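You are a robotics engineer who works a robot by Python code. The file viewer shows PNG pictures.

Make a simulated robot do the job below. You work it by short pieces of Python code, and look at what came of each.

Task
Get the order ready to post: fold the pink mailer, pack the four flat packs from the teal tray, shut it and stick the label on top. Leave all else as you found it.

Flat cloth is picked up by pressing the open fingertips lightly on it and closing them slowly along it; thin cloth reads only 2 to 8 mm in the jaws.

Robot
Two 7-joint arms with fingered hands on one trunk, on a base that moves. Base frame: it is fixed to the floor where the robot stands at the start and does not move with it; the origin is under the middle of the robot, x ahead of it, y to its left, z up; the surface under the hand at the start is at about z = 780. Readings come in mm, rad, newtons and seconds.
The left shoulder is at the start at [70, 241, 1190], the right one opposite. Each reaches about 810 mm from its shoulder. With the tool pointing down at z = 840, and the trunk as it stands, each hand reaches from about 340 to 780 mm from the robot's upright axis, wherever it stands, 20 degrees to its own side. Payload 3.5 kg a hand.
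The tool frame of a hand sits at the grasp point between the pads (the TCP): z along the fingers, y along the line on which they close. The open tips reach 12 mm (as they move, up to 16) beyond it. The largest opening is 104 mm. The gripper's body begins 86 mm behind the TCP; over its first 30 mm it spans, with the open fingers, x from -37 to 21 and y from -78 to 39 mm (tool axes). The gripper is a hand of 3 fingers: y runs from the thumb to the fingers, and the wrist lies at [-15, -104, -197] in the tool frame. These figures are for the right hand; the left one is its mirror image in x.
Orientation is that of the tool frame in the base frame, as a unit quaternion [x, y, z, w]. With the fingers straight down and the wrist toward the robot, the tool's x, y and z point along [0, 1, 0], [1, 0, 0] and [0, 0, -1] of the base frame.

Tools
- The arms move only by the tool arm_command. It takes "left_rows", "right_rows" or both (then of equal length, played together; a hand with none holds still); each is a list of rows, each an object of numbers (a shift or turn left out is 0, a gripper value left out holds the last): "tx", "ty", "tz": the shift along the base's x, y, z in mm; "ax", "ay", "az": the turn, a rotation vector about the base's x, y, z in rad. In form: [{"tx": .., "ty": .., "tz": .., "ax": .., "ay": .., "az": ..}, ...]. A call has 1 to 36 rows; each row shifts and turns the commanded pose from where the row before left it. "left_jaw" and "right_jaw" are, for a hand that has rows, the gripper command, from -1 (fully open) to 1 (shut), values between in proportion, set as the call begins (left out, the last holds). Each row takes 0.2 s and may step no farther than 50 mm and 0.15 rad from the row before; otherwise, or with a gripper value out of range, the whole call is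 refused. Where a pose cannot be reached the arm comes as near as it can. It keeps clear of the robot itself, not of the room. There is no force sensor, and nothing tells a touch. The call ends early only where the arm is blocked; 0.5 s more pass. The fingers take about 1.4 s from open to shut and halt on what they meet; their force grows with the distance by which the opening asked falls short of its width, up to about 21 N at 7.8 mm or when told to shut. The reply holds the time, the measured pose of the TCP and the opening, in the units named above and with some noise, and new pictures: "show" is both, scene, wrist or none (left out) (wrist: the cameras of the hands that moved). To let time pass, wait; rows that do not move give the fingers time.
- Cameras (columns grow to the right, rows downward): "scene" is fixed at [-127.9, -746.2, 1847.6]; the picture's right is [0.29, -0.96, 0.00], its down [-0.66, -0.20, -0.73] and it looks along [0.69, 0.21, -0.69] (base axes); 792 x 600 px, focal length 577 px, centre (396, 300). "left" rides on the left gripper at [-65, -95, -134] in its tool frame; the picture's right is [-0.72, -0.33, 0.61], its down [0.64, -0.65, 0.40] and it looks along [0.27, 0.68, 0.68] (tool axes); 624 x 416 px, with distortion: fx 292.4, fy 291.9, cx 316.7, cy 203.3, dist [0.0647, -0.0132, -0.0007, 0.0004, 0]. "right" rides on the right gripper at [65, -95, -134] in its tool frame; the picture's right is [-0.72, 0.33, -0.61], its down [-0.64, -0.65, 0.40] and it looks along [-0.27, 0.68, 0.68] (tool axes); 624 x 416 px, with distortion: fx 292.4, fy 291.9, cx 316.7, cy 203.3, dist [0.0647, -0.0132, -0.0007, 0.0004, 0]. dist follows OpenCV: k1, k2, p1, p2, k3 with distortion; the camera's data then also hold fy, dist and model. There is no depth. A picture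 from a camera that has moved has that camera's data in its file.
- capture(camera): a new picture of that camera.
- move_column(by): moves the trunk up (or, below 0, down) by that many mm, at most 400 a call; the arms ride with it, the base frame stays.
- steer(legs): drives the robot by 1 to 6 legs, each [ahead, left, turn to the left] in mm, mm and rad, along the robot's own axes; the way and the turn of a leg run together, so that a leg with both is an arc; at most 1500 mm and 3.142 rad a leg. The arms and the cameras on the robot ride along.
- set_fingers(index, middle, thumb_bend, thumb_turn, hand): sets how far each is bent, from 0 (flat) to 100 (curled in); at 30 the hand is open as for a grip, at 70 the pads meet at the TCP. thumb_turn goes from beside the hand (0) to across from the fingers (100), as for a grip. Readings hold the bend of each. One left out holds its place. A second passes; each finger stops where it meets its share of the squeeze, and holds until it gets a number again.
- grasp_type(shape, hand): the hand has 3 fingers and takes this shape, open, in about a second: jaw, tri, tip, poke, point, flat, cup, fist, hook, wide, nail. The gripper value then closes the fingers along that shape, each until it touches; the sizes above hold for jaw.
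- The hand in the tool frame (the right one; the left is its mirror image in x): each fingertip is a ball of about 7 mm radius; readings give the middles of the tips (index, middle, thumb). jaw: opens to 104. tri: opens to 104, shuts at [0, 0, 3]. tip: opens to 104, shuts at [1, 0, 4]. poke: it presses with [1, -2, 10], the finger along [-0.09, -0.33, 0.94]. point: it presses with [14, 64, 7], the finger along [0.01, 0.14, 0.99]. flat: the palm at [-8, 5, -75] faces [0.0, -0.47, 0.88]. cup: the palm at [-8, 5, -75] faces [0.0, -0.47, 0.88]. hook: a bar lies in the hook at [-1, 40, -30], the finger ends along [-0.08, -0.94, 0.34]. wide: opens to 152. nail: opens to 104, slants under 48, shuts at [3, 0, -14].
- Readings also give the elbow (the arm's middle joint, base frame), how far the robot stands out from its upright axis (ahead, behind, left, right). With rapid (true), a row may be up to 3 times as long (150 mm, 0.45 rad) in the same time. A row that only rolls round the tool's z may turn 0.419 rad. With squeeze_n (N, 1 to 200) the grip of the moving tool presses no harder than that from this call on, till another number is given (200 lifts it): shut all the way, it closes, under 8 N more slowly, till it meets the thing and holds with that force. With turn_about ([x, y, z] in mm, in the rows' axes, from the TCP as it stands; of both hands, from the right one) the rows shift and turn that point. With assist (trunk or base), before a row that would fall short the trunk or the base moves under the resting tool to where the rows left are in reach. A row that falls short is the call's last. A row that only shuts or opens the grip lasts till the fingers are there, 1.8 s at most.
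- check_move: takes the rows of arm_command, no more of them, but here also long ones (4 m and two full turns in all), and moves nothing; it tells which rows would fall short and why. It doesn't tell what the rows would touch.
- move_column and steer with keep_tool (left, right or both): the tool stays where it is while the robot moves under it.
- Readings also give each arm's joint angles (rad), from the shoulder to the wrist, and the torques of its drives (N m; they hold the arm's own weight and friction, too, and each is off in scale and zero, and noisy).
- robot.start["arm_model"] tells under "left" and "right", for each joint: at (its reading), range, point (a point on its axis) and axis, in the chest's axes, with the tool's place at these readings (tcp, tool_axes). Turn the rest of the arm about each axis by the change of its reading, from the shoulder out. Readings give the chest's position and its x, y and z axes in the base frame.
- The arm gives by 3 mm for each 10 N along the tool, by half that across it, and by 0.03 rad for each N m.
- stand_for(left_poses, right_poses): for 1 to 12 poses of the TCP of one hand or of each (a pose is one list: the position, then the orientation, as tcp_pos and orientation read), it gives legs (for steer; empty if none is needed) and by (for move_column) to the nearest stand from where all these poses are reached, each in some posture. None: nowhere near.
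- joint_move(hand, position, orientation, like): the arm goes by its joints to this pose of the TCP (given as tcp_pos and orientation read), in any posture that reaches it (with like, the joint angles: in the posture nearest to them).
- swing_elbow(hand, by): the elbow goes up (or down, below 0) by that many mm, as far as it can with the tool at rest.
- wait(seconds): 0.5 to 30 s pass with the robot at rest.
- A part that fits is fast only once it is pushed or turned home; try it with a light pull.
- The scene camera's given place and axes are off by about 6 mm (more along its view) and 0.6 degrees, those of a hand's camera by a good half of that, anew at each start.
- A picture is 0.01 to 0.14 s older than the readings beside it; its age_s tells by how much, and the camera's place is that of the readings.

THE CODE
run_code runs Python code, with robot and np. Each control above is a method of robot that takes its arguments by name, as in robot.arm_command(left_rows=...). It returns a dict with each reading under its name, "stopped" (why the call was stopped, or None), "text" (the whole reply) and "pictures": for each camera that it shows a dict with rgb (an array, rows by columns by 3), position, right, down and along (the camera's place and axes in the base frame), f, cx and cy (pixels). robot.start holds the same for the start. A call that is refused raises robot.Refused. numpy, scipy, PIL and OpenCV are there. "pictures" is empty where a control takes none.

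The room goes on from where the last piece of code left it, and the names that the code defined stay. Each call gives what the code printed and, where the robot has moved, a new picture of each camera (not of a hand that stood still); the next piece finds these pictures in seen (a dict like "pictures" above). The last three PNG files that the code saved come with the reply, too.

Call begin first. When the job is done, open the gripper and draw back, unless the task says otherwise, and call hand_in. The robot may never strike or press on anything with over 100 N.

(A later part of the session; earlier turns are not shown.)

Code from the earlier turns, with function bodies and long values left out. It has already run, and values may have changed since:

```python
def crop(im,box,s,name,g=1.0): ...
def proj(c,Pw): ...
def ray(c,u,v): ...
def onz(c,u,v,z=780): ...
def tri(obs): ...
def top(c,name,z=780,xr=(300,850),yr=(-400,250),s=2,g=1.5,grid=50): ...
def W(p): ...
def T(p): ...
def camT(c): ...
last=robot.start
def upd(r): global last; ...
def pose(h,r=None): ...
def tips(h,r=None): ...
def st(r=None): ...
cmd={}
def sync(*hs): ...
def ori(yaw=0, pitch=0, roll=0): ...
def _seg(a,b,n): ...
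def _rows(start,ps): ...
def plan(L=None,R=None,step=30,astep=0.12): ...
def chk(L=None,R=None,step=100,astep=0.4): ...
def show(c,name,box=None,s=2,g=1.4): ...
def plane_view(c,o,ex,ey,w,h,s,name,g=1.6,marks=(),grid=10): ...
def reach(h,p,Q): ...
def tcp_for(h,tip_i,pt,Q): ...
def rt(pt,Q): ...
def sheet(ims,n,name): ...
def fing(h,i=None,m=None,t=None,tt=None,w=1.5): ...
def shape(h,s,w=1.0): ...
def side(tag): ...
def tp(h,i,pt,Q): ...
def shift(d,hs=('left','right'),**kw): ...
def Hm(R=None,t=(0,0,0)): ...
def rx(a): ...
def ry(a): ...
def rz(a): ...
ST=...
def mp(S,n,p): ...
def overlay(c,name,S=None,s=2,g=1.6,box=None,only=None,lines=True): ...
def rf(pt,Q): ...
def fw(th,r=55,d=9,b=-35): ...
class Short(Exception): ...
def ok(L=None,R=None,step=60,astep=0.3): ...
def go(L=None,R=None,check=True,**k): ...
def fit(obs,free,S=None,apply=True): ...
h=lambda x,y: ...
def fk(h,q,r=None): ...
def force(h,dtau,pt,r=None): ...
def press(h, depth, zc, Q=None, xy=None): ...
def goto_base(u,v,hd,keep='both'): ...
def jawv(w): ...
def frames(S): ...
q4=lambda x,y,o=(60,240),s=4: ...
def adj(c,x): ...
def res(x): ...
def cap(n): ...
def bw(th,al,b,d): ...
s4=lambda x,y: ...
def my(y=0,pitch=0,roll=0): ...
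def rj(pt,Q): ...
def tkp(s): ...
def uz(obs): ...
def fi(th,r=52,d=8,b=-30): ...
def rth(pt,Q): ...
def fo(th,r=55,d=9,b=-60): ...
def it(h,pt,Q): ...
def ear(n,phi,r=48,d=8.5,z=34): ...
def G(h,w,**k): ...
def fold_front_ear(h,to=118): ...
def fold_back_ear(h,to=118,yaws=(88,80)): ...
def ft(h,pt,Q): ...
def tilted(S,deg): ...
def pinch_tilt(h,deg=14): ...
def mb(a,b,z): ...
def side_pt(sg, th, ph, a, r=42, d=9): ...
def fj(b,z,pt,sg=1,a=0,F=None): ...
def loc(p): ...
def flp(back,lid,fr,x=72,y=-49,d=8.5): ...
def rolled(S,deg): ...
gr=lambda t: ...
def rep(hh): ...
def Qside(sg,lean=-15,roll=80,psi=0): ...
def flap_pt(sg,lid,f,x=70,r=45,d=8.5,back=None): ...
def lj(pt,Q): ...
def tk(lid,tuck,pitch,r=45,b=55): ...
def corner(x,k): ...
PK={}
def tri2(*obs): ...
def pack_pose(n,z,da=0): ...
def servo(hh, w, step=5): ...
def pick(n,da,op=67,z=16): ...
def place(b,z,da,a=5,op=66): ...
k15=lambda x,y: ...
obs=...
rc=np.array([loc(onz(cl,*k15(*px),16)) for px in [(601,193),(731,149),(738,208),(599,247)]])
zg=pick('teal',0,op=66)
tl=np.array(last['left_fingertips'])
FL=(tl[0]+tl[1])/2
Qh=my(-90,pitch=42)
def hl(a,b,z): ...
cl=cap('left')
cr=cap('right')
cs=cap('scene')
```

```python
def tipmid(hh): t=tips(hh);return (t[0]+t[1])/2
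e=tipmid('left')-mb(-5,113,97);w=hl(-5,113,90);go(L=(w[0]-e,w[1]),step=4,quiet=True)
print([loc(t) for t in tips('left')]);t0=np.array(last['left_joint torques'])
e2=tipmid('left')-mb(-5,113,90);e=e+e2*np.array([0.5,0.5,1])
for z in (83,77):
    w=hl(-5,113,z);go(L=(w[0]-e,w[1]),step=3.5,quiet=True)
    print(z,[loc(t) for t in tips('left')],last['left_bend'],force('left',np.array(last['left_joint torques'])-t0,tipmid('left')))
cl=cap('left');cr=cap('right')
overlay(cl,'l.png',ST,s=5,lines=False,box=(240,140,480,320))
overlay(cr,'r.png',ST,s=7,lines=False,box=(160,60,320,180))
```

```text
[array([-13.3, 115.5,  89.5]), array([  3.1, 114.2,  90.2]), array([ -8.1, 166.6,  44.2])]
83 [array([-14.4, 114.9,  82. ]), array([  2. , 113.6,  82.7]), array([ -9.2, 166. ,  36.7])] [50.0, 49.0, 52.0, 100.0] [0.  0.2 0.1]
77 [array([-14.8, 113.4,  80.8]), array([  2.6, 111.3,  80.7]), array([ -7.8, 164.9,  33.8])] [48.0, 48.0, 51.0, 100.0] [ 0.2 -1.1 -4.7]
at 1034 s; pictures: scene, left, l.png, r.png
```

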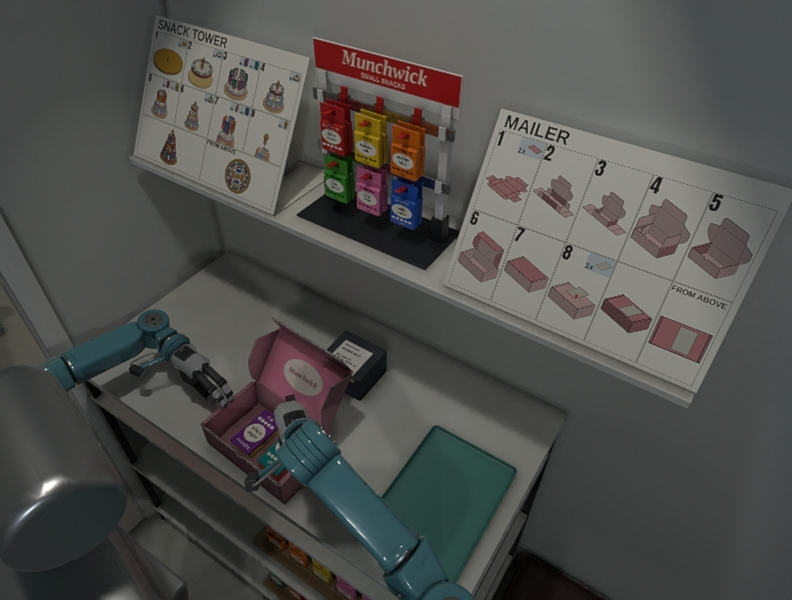

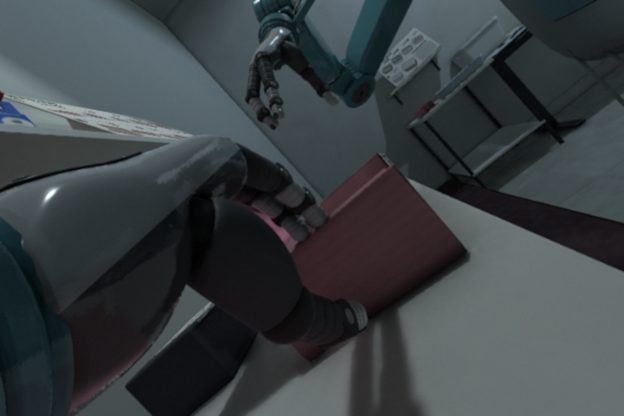

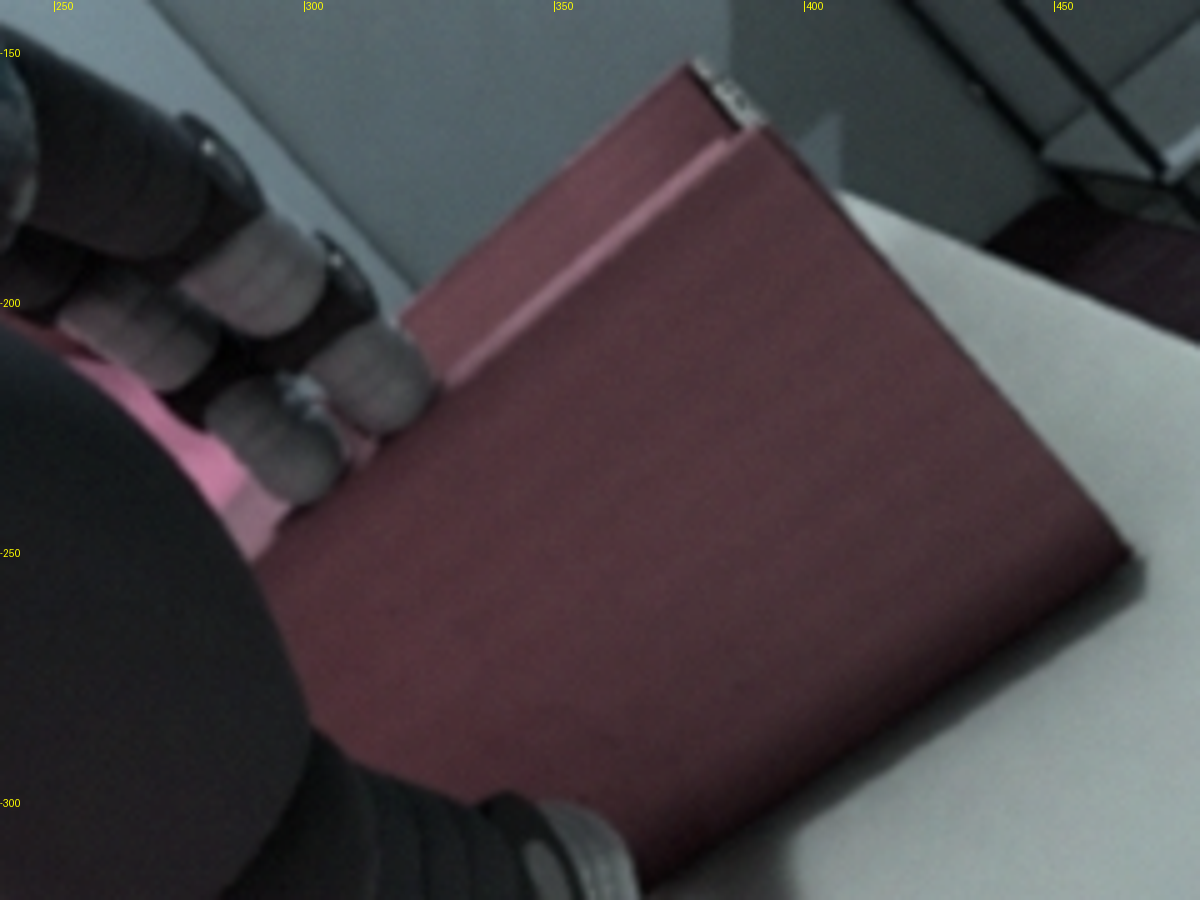

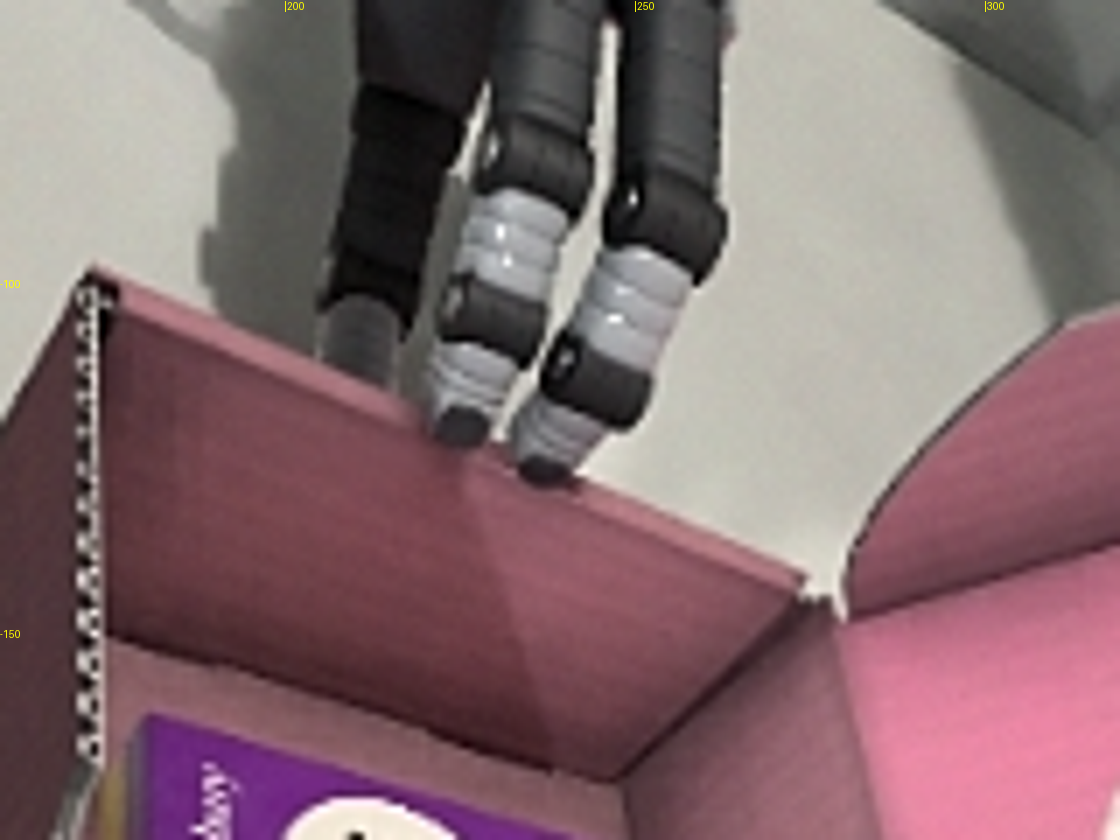

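```python
w=hl(-5,115,71.5);go(L=(w[0]-e,w[1]),step=3,quiet=True)
print([loc(t) for t in tips('left')],last['left_bend'],force('left',np.array(last['left_joint torques'])-t0,tipmid('left')))
BR=30
def lidp(gam,x,y,b=BR):
    # point in the lid frame; gam = lid angle from upright (+ = closing), y>0 inner side
    return mp(dict(ST,lid=gam+90-ST['back']),'lid',(x,b,y))
g0=ST['lid']+ST['back']-90;print(g0,loc(lidp(g0,136,0)))
c=lidp(g0,137,-1.5)
Q0=my(0,pitch=0)
pa=c+mb(16,0,0)-mb(0,0,0)
print(reach('right',*rj(pa+[0,0,80],Q0)),reach('right',*rj(pa+[0,0,-8],Q0)))
go(R=[(mb(-20,-40,270),my(25,pitch=5)),rj(pa+[0,0,85],Q0)],step=25)
go(R=rj(pa+[0,0,-8],Q0),step=15)
print([loc(t) for t in tips('right')])
cl=cap('left');cr=cap('right');cs=cap('scene')
overlay(cr,'r.png',ST,s=2)
overlay(cs,'s.png',ST,s=4,box=(120,260,420,500))
```

```text
[array([-15.3, 114.7,  78.7]), array([  2.6, 114.3,  78.7]), array([ -8.4, 169.2,  29.6])] [47.0, 47.0, 49.0, 100.0] [  0.1  -0.6 -10.6]
-39 [156.3  30.  178.2]
(549, array([ -86.7, -214.5,  458.5])) (534, array([ -86.7, -214.5,  370.5]))
  right at [  19.5 -206.9  267.2] err [1.3 0.8 0.7] rot [-0.2 -0.   0. ] open 97.5
  right at [  19.1 -207.6  172.1] err [ 1.   0.1 -1.4] rot [-0.2 -0.   0. ] open 97.5
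[array([174.2,  37.8, 169. ]), array([175.1,  22.1, 168.9]), array([ 57.6,  32.8, 171.2])]
at 1044 s; pictures: scene, right, r.png, s.png
```

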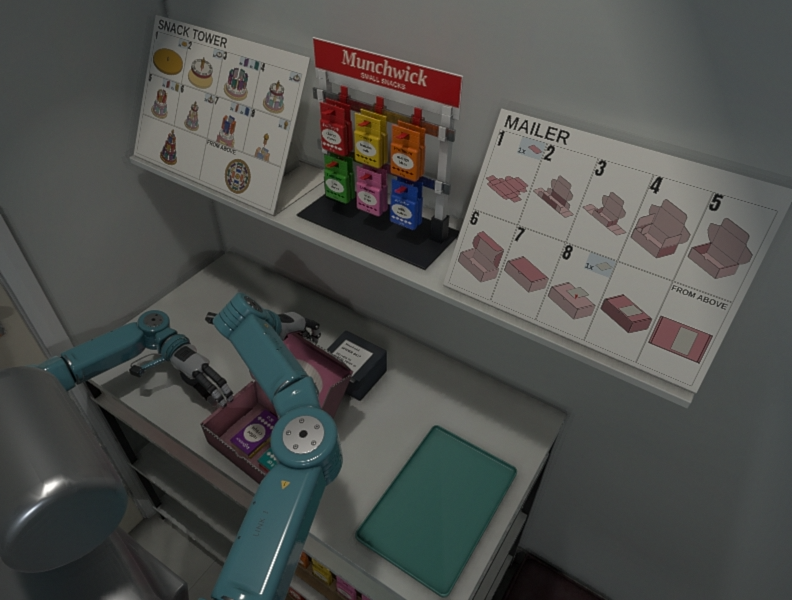

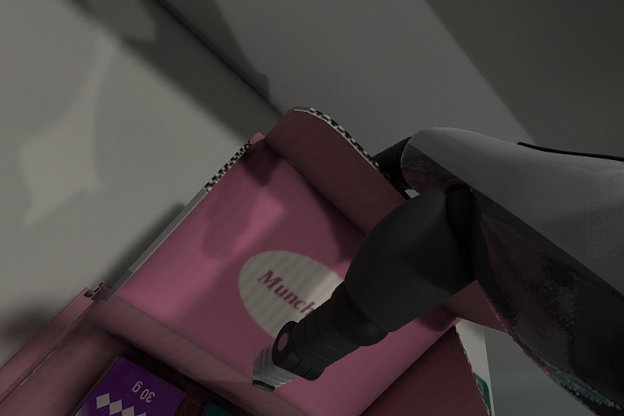

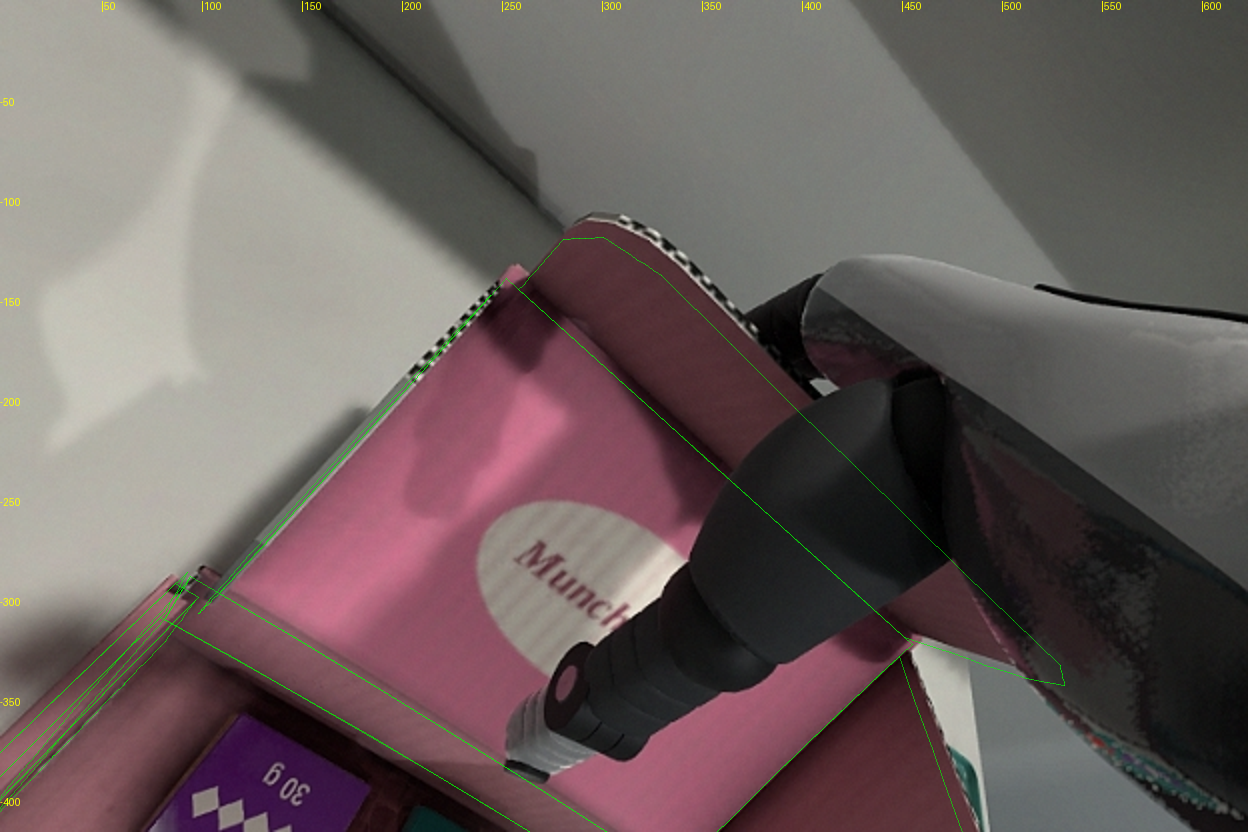

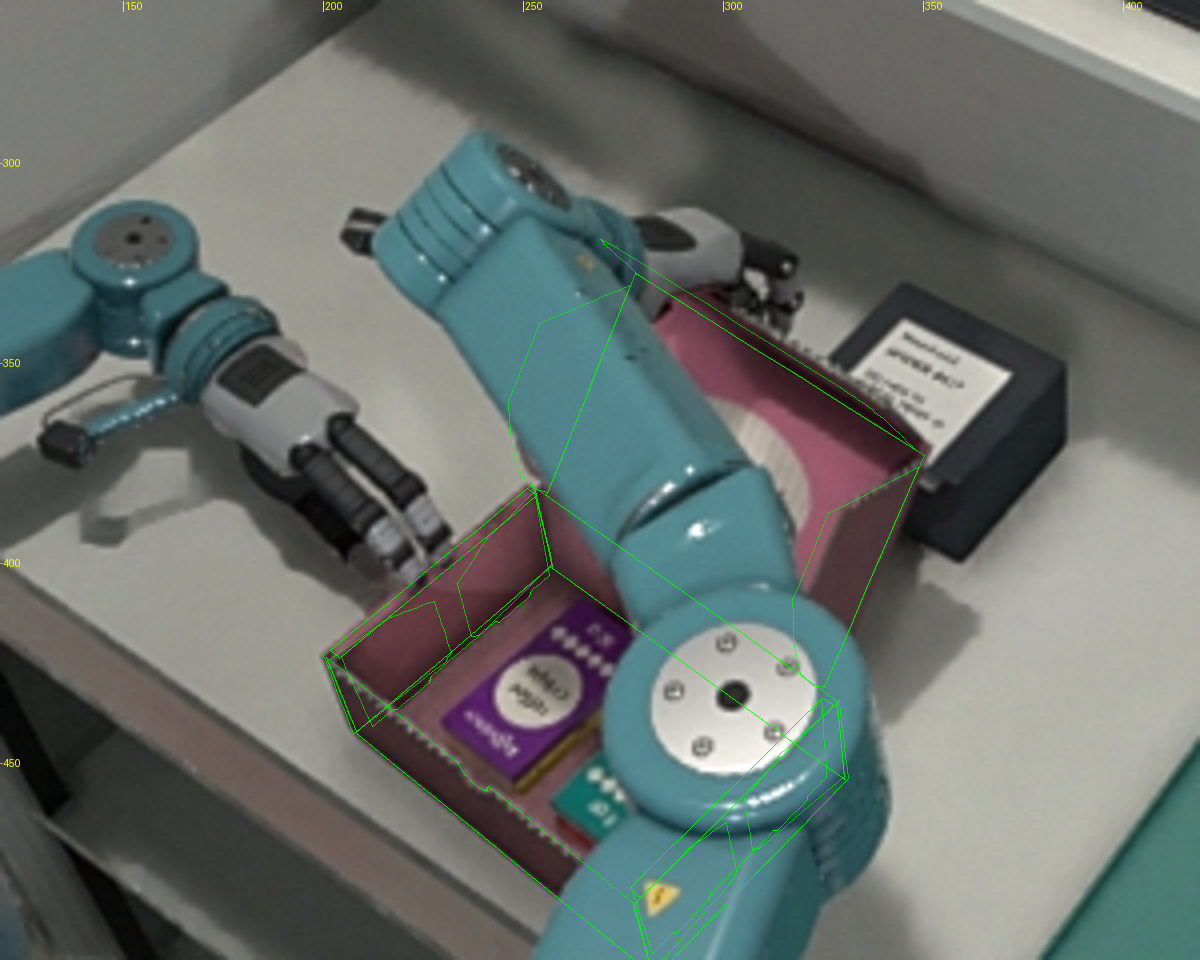

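```python
seq=[(-39,137,-13,0),(-30,134,-12,0),(-20,131,-11,0),(-10,128,-10,0),(0,125,-9,2),(12,121,-9,5),(24,117,-9,9),(35,113,-9,12)]
wp=[rj(lidp(g_,x,y),my(0,pitch=pt)) for g_,x,y,pt in seq]
go(R=wp,step=10)
print([loc(t) for t in tips('left')],[loc(t) for t in tips('right')])
S=dict(ST,lid=36)
cl=cap('left');cr=cap('right');cs=cap('scene')
overlay(cl,'l.png',S,s=2)
overlay(cr,'r.png',S,s=2)
overlay(cs,'s.png',S,s=4,box=(120,300,420,540))
```

```text
right at [-140.7 -196.   161.4] err [ 1.  -0.9  0. ] rot [ 0.1  0.1 -0.1] open 97.6
[array([-16.2, 111.6,  79.4]), array([  2. , 112.7,  79.7]), array([ -8.8, 165.7,  32.6])] [array([ 15.1,  38. , 172.3]), array([ 14.3,  21. , 170.3]), array([-101.2,   32. ,  148.5])]
at 1052 s; pictures: scene, right, l.png, r.png, s.png
```

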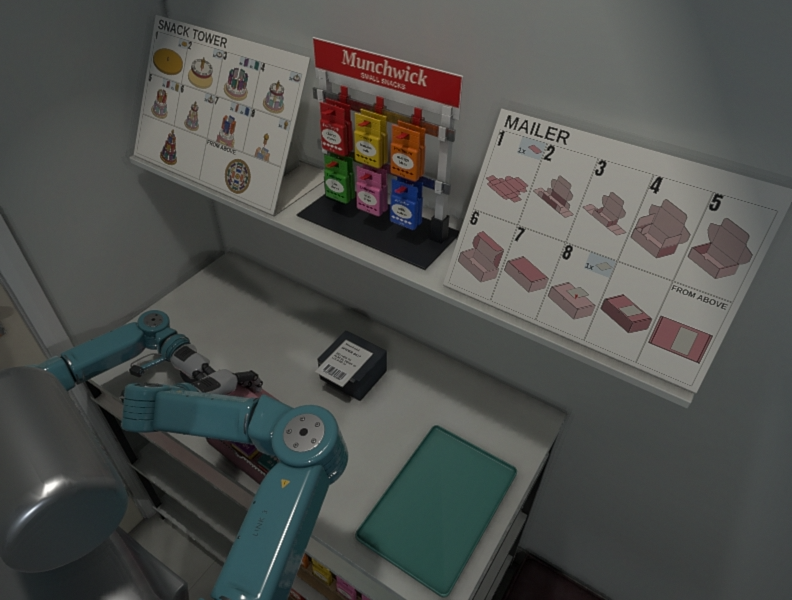

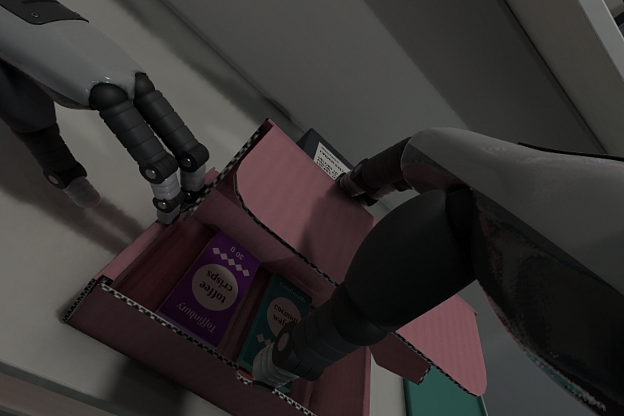

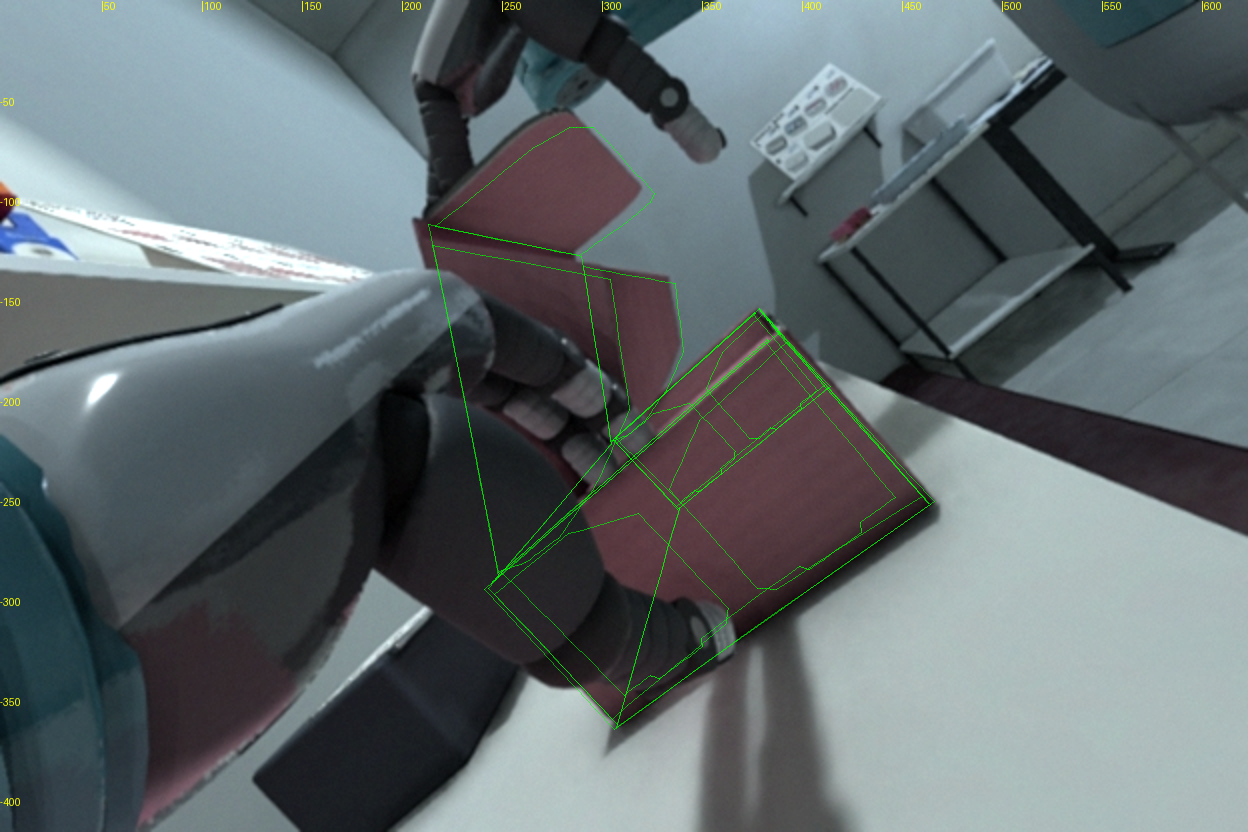

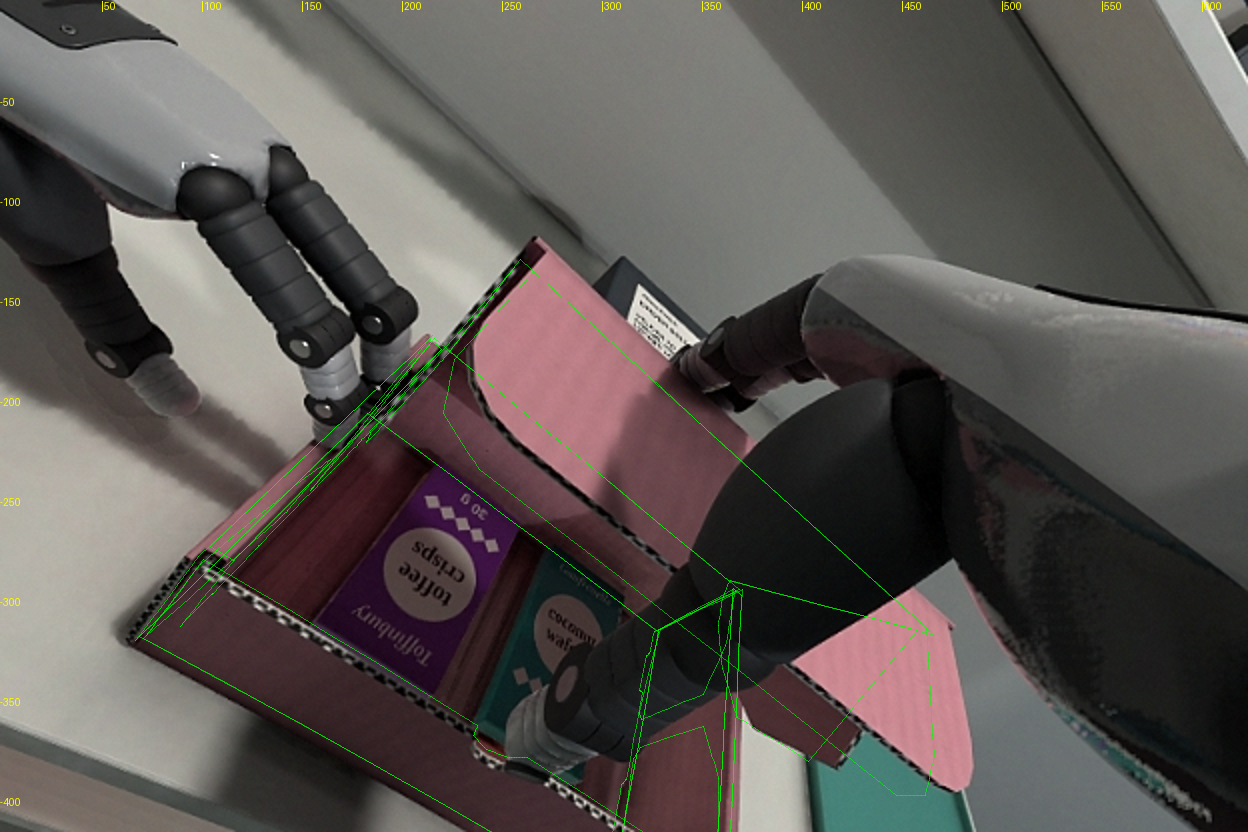

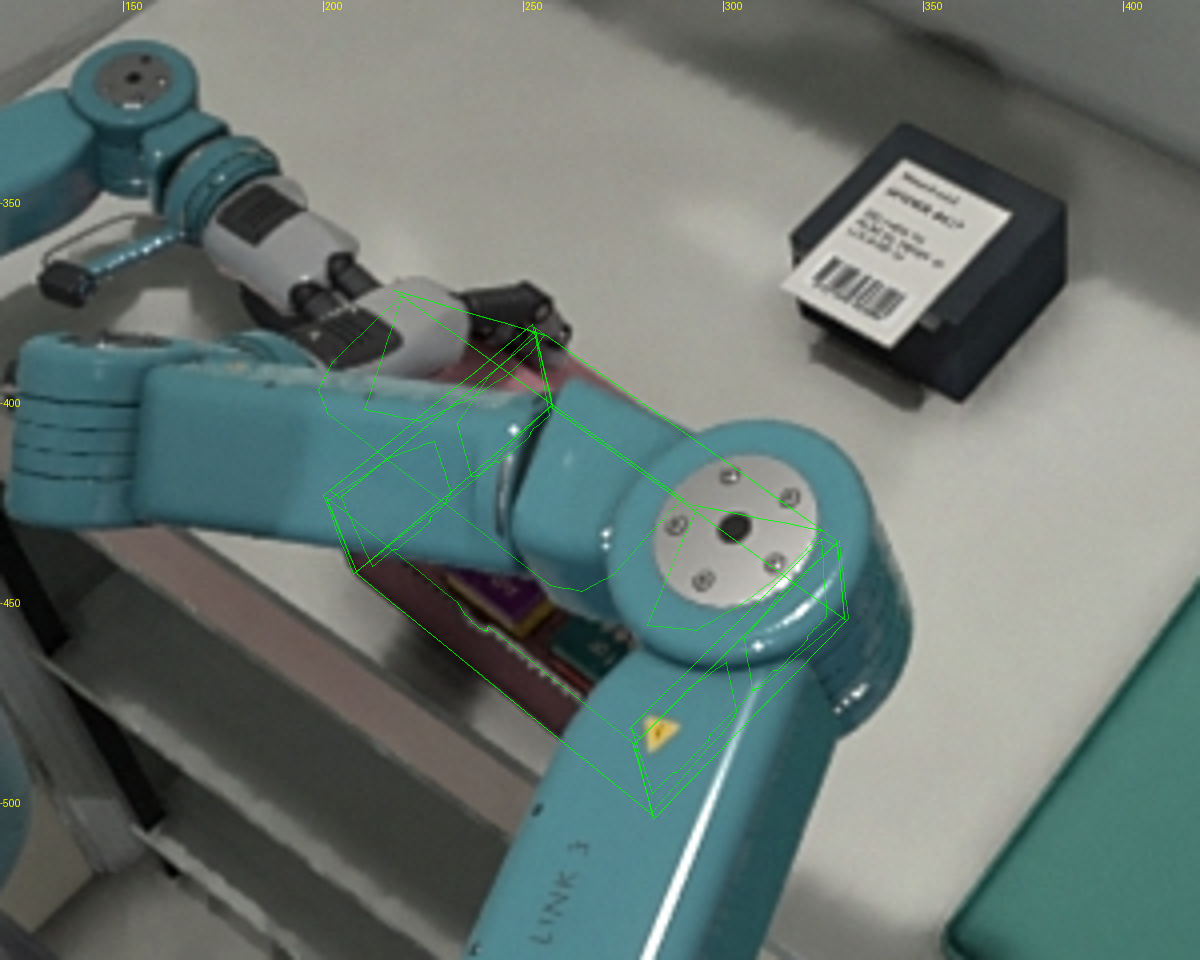

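```python
seq=[(44,111,-9,12),(54,110,-9,12)]
wp=[rj(lidp(g_,x,y),my(0,pitch=pt)) for g_,x,y,pt in seq]
t1=np.array(last['right_joint torques'])
go(R=wp,step=6)
print([loc(t) for t in tips('left')],[loc(t) for t in tips('right')],last['right_bend'])
S=dict(ST,lid=54)
cl=cap('left');cr=cap('right');cs=cap('scene')
overlay(cl,'l.png',S,s=4,box=(200,60,500,280),lines=False)
overlay(cr,'r.png',S,s=2,lines=False)
```

```text
right at [-166.  -194.   136.7] err [ 1.8 -0.9  1.1] rot [-0.  -0.2 -0.1] open 96.9
[array([-15.4, 112.8,  80.6]), array([  2.3, 112.6,  79.7]), array([ -8.5, 165.6,  32.6])] [array([-12.9,  37.7, 145.1]), array([-12.1,  21.4, 145.6]), array([-127.9,   32. ,  122.7])] [30.0, 30.0, 34.0, 97.0]
at 1057 s; pictures: scene, right, l.png, r.png
```

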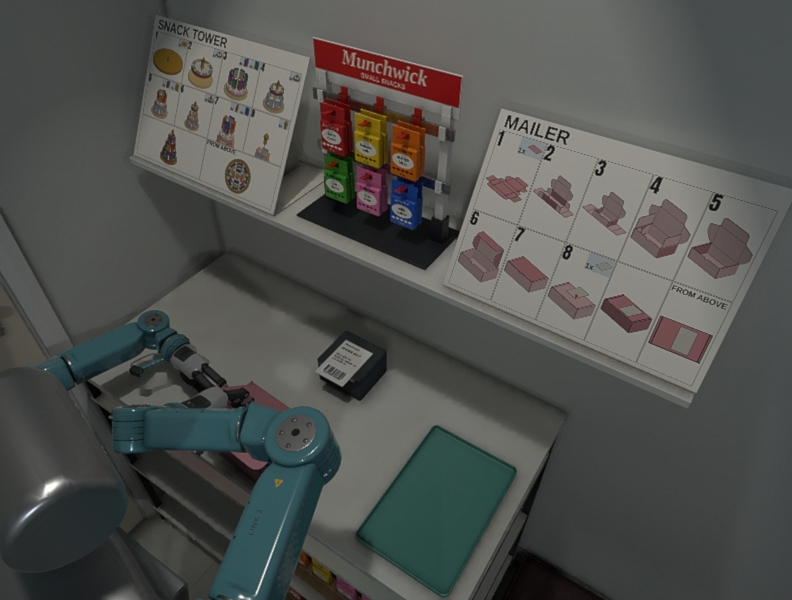

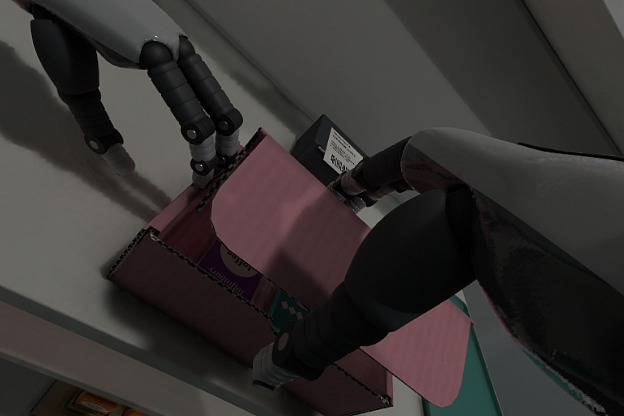

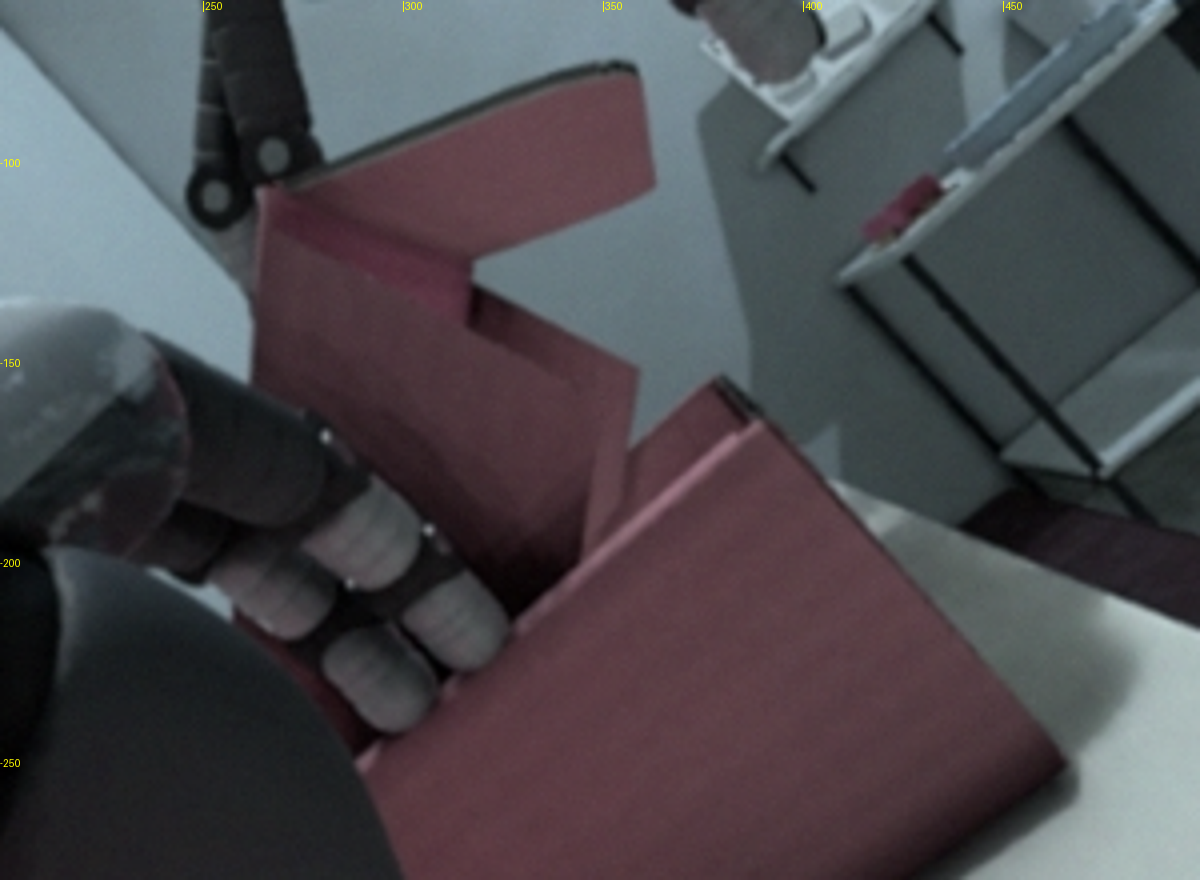

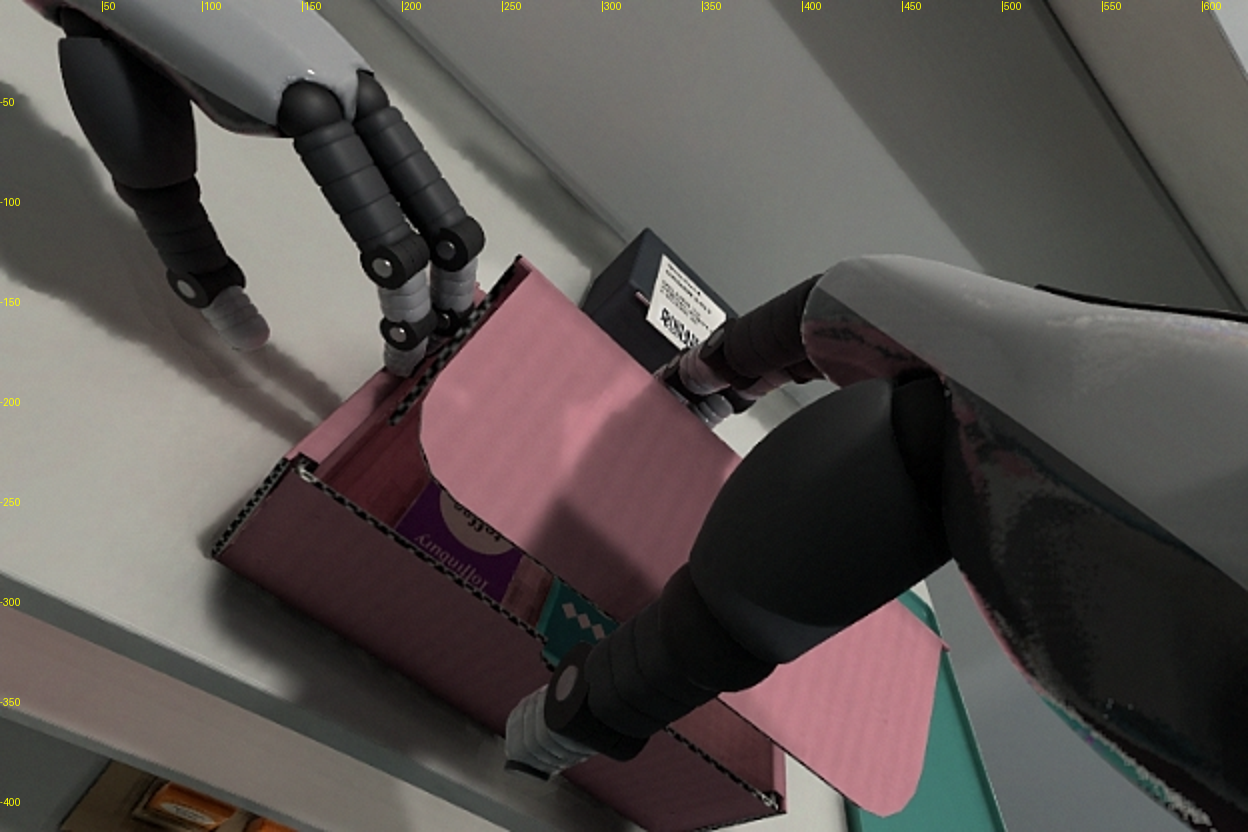

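```python
o2=(200,60)
print('lid corner L',loc(tri2((cl,q4(262,187,o2,4)),(cr,h(521,256)))[0]))
print('flap corner L',loc(tri2((cl,q4(596,388,o2,4)),(cr,h(393,422)))[0]))
print('wall top front L',loc(tri2((cl,q4(760,422,o2,4)),(cr,h(286,459)))[0]))
print('base front L',loc(tri2((cl,q4(1067,765,o2,4)),(cr,h(213,556)))[0]))
print('lid corner R',loc(tri2((cl,q4(472,262,o2,4)),(cr,h(947,649)))[0]))
print('wall top front R',loc(tri2((cl,q4(722,376,o2,4)),(cr,h(782,806)))[0]))
overlay(cl,'l.png',dict(ST,lid=53),s=4,box=(200,60,500,280))
overlay(cr,'r.png',dict(ST,lid=53),s=2)
```

```text
lid corner L [-35.7 102.4 159.4]
flap corner L [-55.2  98.8  94.8]
wall top front L [-71.9 114.6  73. ]
base front L [-71.3 114.    1.6]
lid corner R [ -36.2 -107.3  159.4]
wall top front R [ -71.7 -116.1   73. ]
at 1057 s; pictures: l.png, r.png
```

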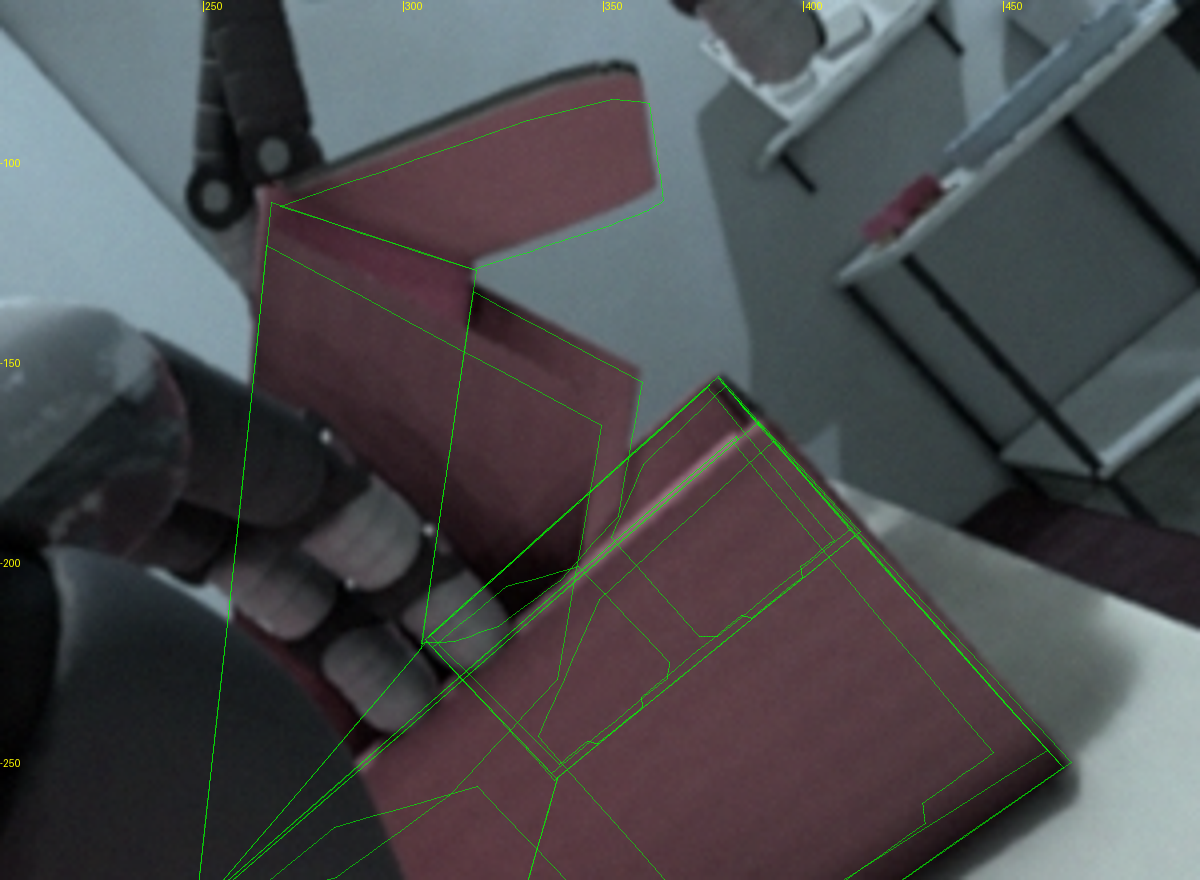

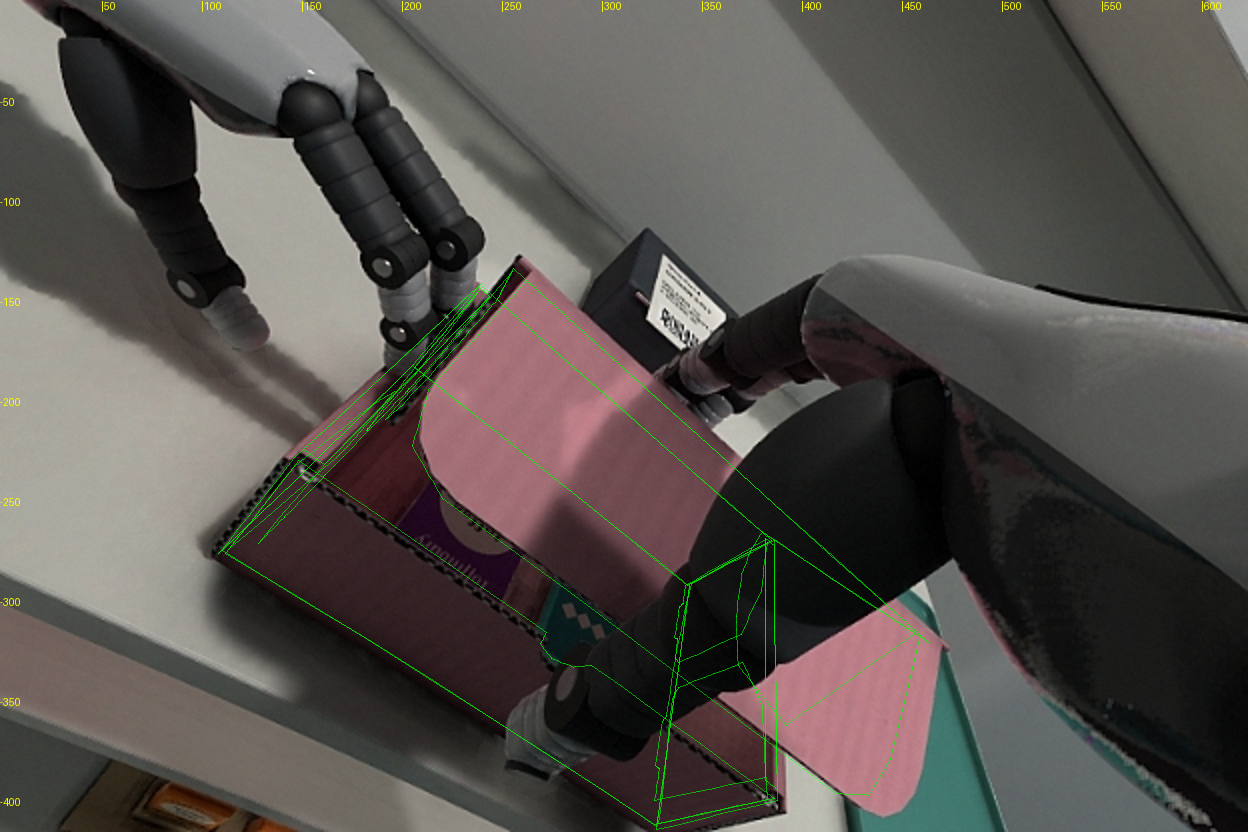

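```python
HA,HZ,LD=70.7,72.5,136.5
def l2(psi,x,y):
    c,s=np.cos(np.radians(psi)),np.sin(np.radians(psi));return np.array([HA-x*c-y*s,HZ+x*s-y*c])
w=hl(-5,116.5,68.5);go(L=(w[0]-e,w[1]),step=3,quiet=True)
print([loc(t) for t in tips('left')],last['left_bend'],force('left',np.array(last['left_joint torques'])-t0,tipmid('left')))
go(R=[rj(lidp(40,112,-9),my(0,pitch=8)),rj(lidp(24,125,-12),my(0,pitch=2)),rj(lidp(24,165,-20,b=58),my(0,pitch=0))],step=12)
go(R=cmd['right'],rj=jawv(50),quiet=True);upd(robot.wait(seconds=1.5))
tr=np.array(last['right_fingertips']);FR=(tr[0]+tr[1])/2;TR=tr[2];D=np.linalg.norm((FR-TR)[1:]);print(tr,D)
def corner_pose(psi,phi,r=46,dt=7.5,df=7,b=58):
    f=np.radians(phi);Pt=np.array([LD+r*np.cos(f)+dt*np.sin(f),r*np.sin(f)-dt*np.cos(f)])
    xf=Pt[0]-np.sqrt(D**2-(Pt[1]+df)**2);t=l2(psi,*Pt);fg=l2(psi,xf,-df)
    pitch=np.degrees(np.arctan2(fg[1]-t[1],fg[0]-t[0]))+np.degrees(np.arctan2(FR[2]-TR[2],FR[1]-TR[1]))
    Q=my(0,pitch=pitch);return (mb(t[0],b,t[1])-Q.apply(TR),Q),(xf,pitch,t)
for s in [(55,60),(36,60),(34,75),(33,90),(31,108),(25,108)]: print(s,corner_pose(*s)[1],reach('right',*corner_pose(*s)[0]))
cl=cap('left');overlay(cl,'l.png',dict(ST,lid=32),s=2)
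print(ok(R=[corner_pose(*s)[0] for s in [(70,60),(55,60),(36,60),(34,75),(33,90),(31,108),(25,108)]]))
```

```text
[array([-15. , 114.4,  80.2]), array([  3.2, 113.9,  79.7]), array([ -7.2, 167.3,  31.2])] [48.0, 48.0, 49.0, 100.0] [  0.2   4.2 -16.6]
  right at [-131.4 -169.8  234.6] err [ 0.1 -1.9 -0.3] rot [-0.1  0.1  0.2] open 95.8
[[  6.2  31.9   4.1]
 [-11.1  31.6   4.3]
 [  0.6 -33.3   3.2]] 65.05768594101698
(55, 60) (np.float64(117.2509764689849), np.float64(-12.64438373321046), array([-54.1, 187.8])) (494, array([-174.9, -182.6,  398.6]))
(36, 60) (np.float64(117.2509764689849), np.float64(6.355616266789509), array([-84.8, 140.9])) (435, array([-272.6, -174.9,  332. ]))
(34, 75) (np.float64(113.42335864954468), np.float64(16.4094736492151), array([-82.1, 124.3])) (422, array([-301.7, -172.6,  296.4]))
(33, 90) (np.float64(106.27066790943684), np.float64(22.434644263589657), array([-75.1, 112.3])) (420, array([-312.1, -171.8,  270.4]))
(31, 108) (np.float64(91.78201547088392), np.float64(24.535341282052205), array([-64. ,  99.7])) (425, array([-306.6, -172.2,  252.4]))
(25, 108) (np.float64(91.78201547088392), np.float64(30.535341282052215), array([-66.1,  85.4])) (425, array([-323.8, -170.9,  222. ]))
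[]
at 1067 s; pictures: scene, right, l.png
```

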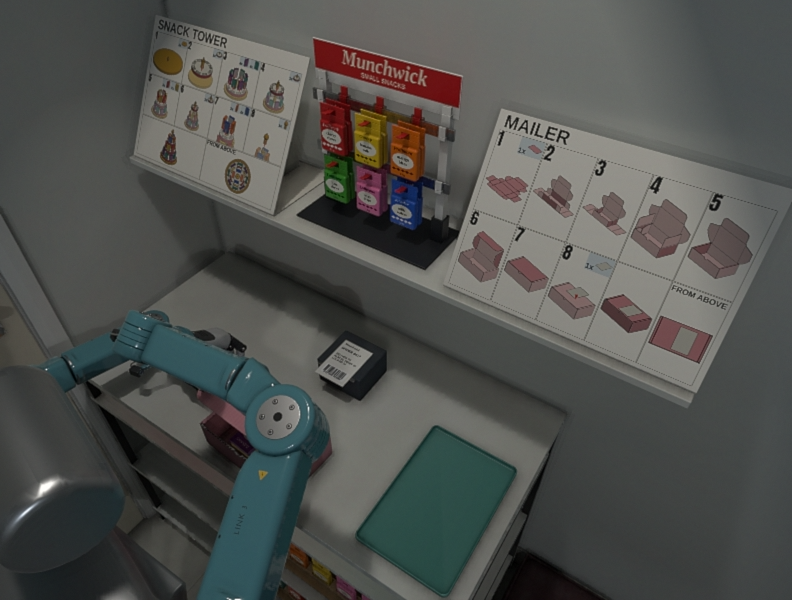

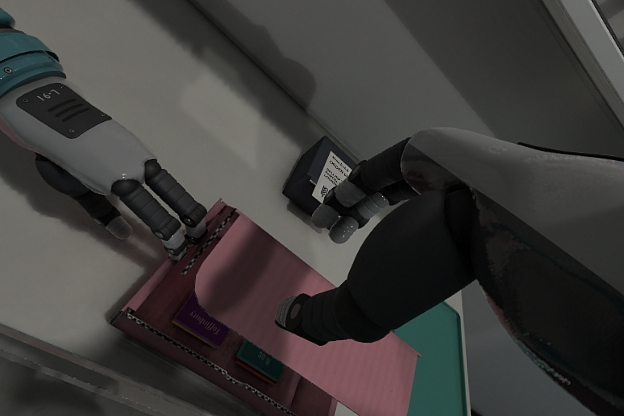

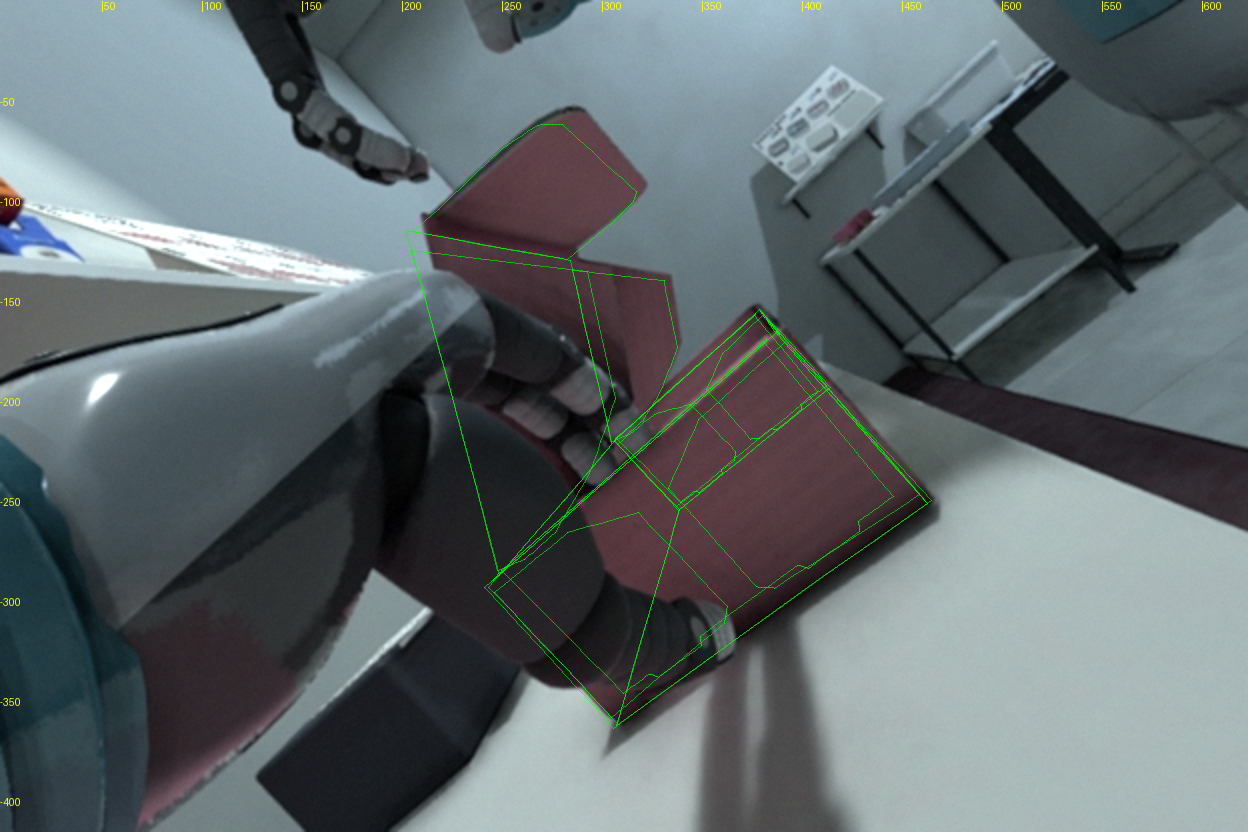

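```python
w,_=corner_pose(56,60)
go(R=[(w[0]-w[1].apply([0,0,25]),w[1]),w],step=12)
go(R=[corner_pose(*s)[0] for s in [(46,60),(36,61)]],step=8)
c0=cap('left');overlay(c0,'l0.png',dict(ST,lid=55),s=3,box=(200,40,500,260))
go(R=[corner_pose(*s)[0] for s in [(34.5,75),(33,90),(32,100),(31.5,108)]],step=6,astep=0.06)
print([loc(t) for t in tips('left')],[loc(t) for t in tips('right')],last['right_bend'])
cl=cap('left');cr=cap('right')
S=dict(ST,lid=59.5,tuck=106)
overlay(cl,'l.png',S,s=8,box=(290,90,440,210),lines=False,g=2.2)
overlay(cr,'r.png',S,s=2,lines=False,g=2)
```

```text
right at [-112.7 -173.2  183.4] err [ 0.9 -0.8 -1.8] rot [ 0.3  0.  -0.1] open 50.2
  right at [-146.4 -170.5  147.6] err [ 0.1 -0.7  0.3] rot [ 0.2 -0.1  0.1] open 50.6
  right at [-129.5 -171.3  118.2] err [-0.3 -0.2  0.9] rot [0.  0.  0.3] open 50.6
[array([-15.1, 116.1,  80. ]), array([  2.1, 115.1,  79.9]), array([ -8.1, 167.6,  31.9])] [array([ -4.1,  63.6, 127.9]), array([ -3.7,  46.3, 127.8]), array([-64.7,  56.3, 102.1])] [51.0, 51.0, 50.0, 100.0]
at 1073 s; pictures: scene, right, l0.png, l.png, r.png
```

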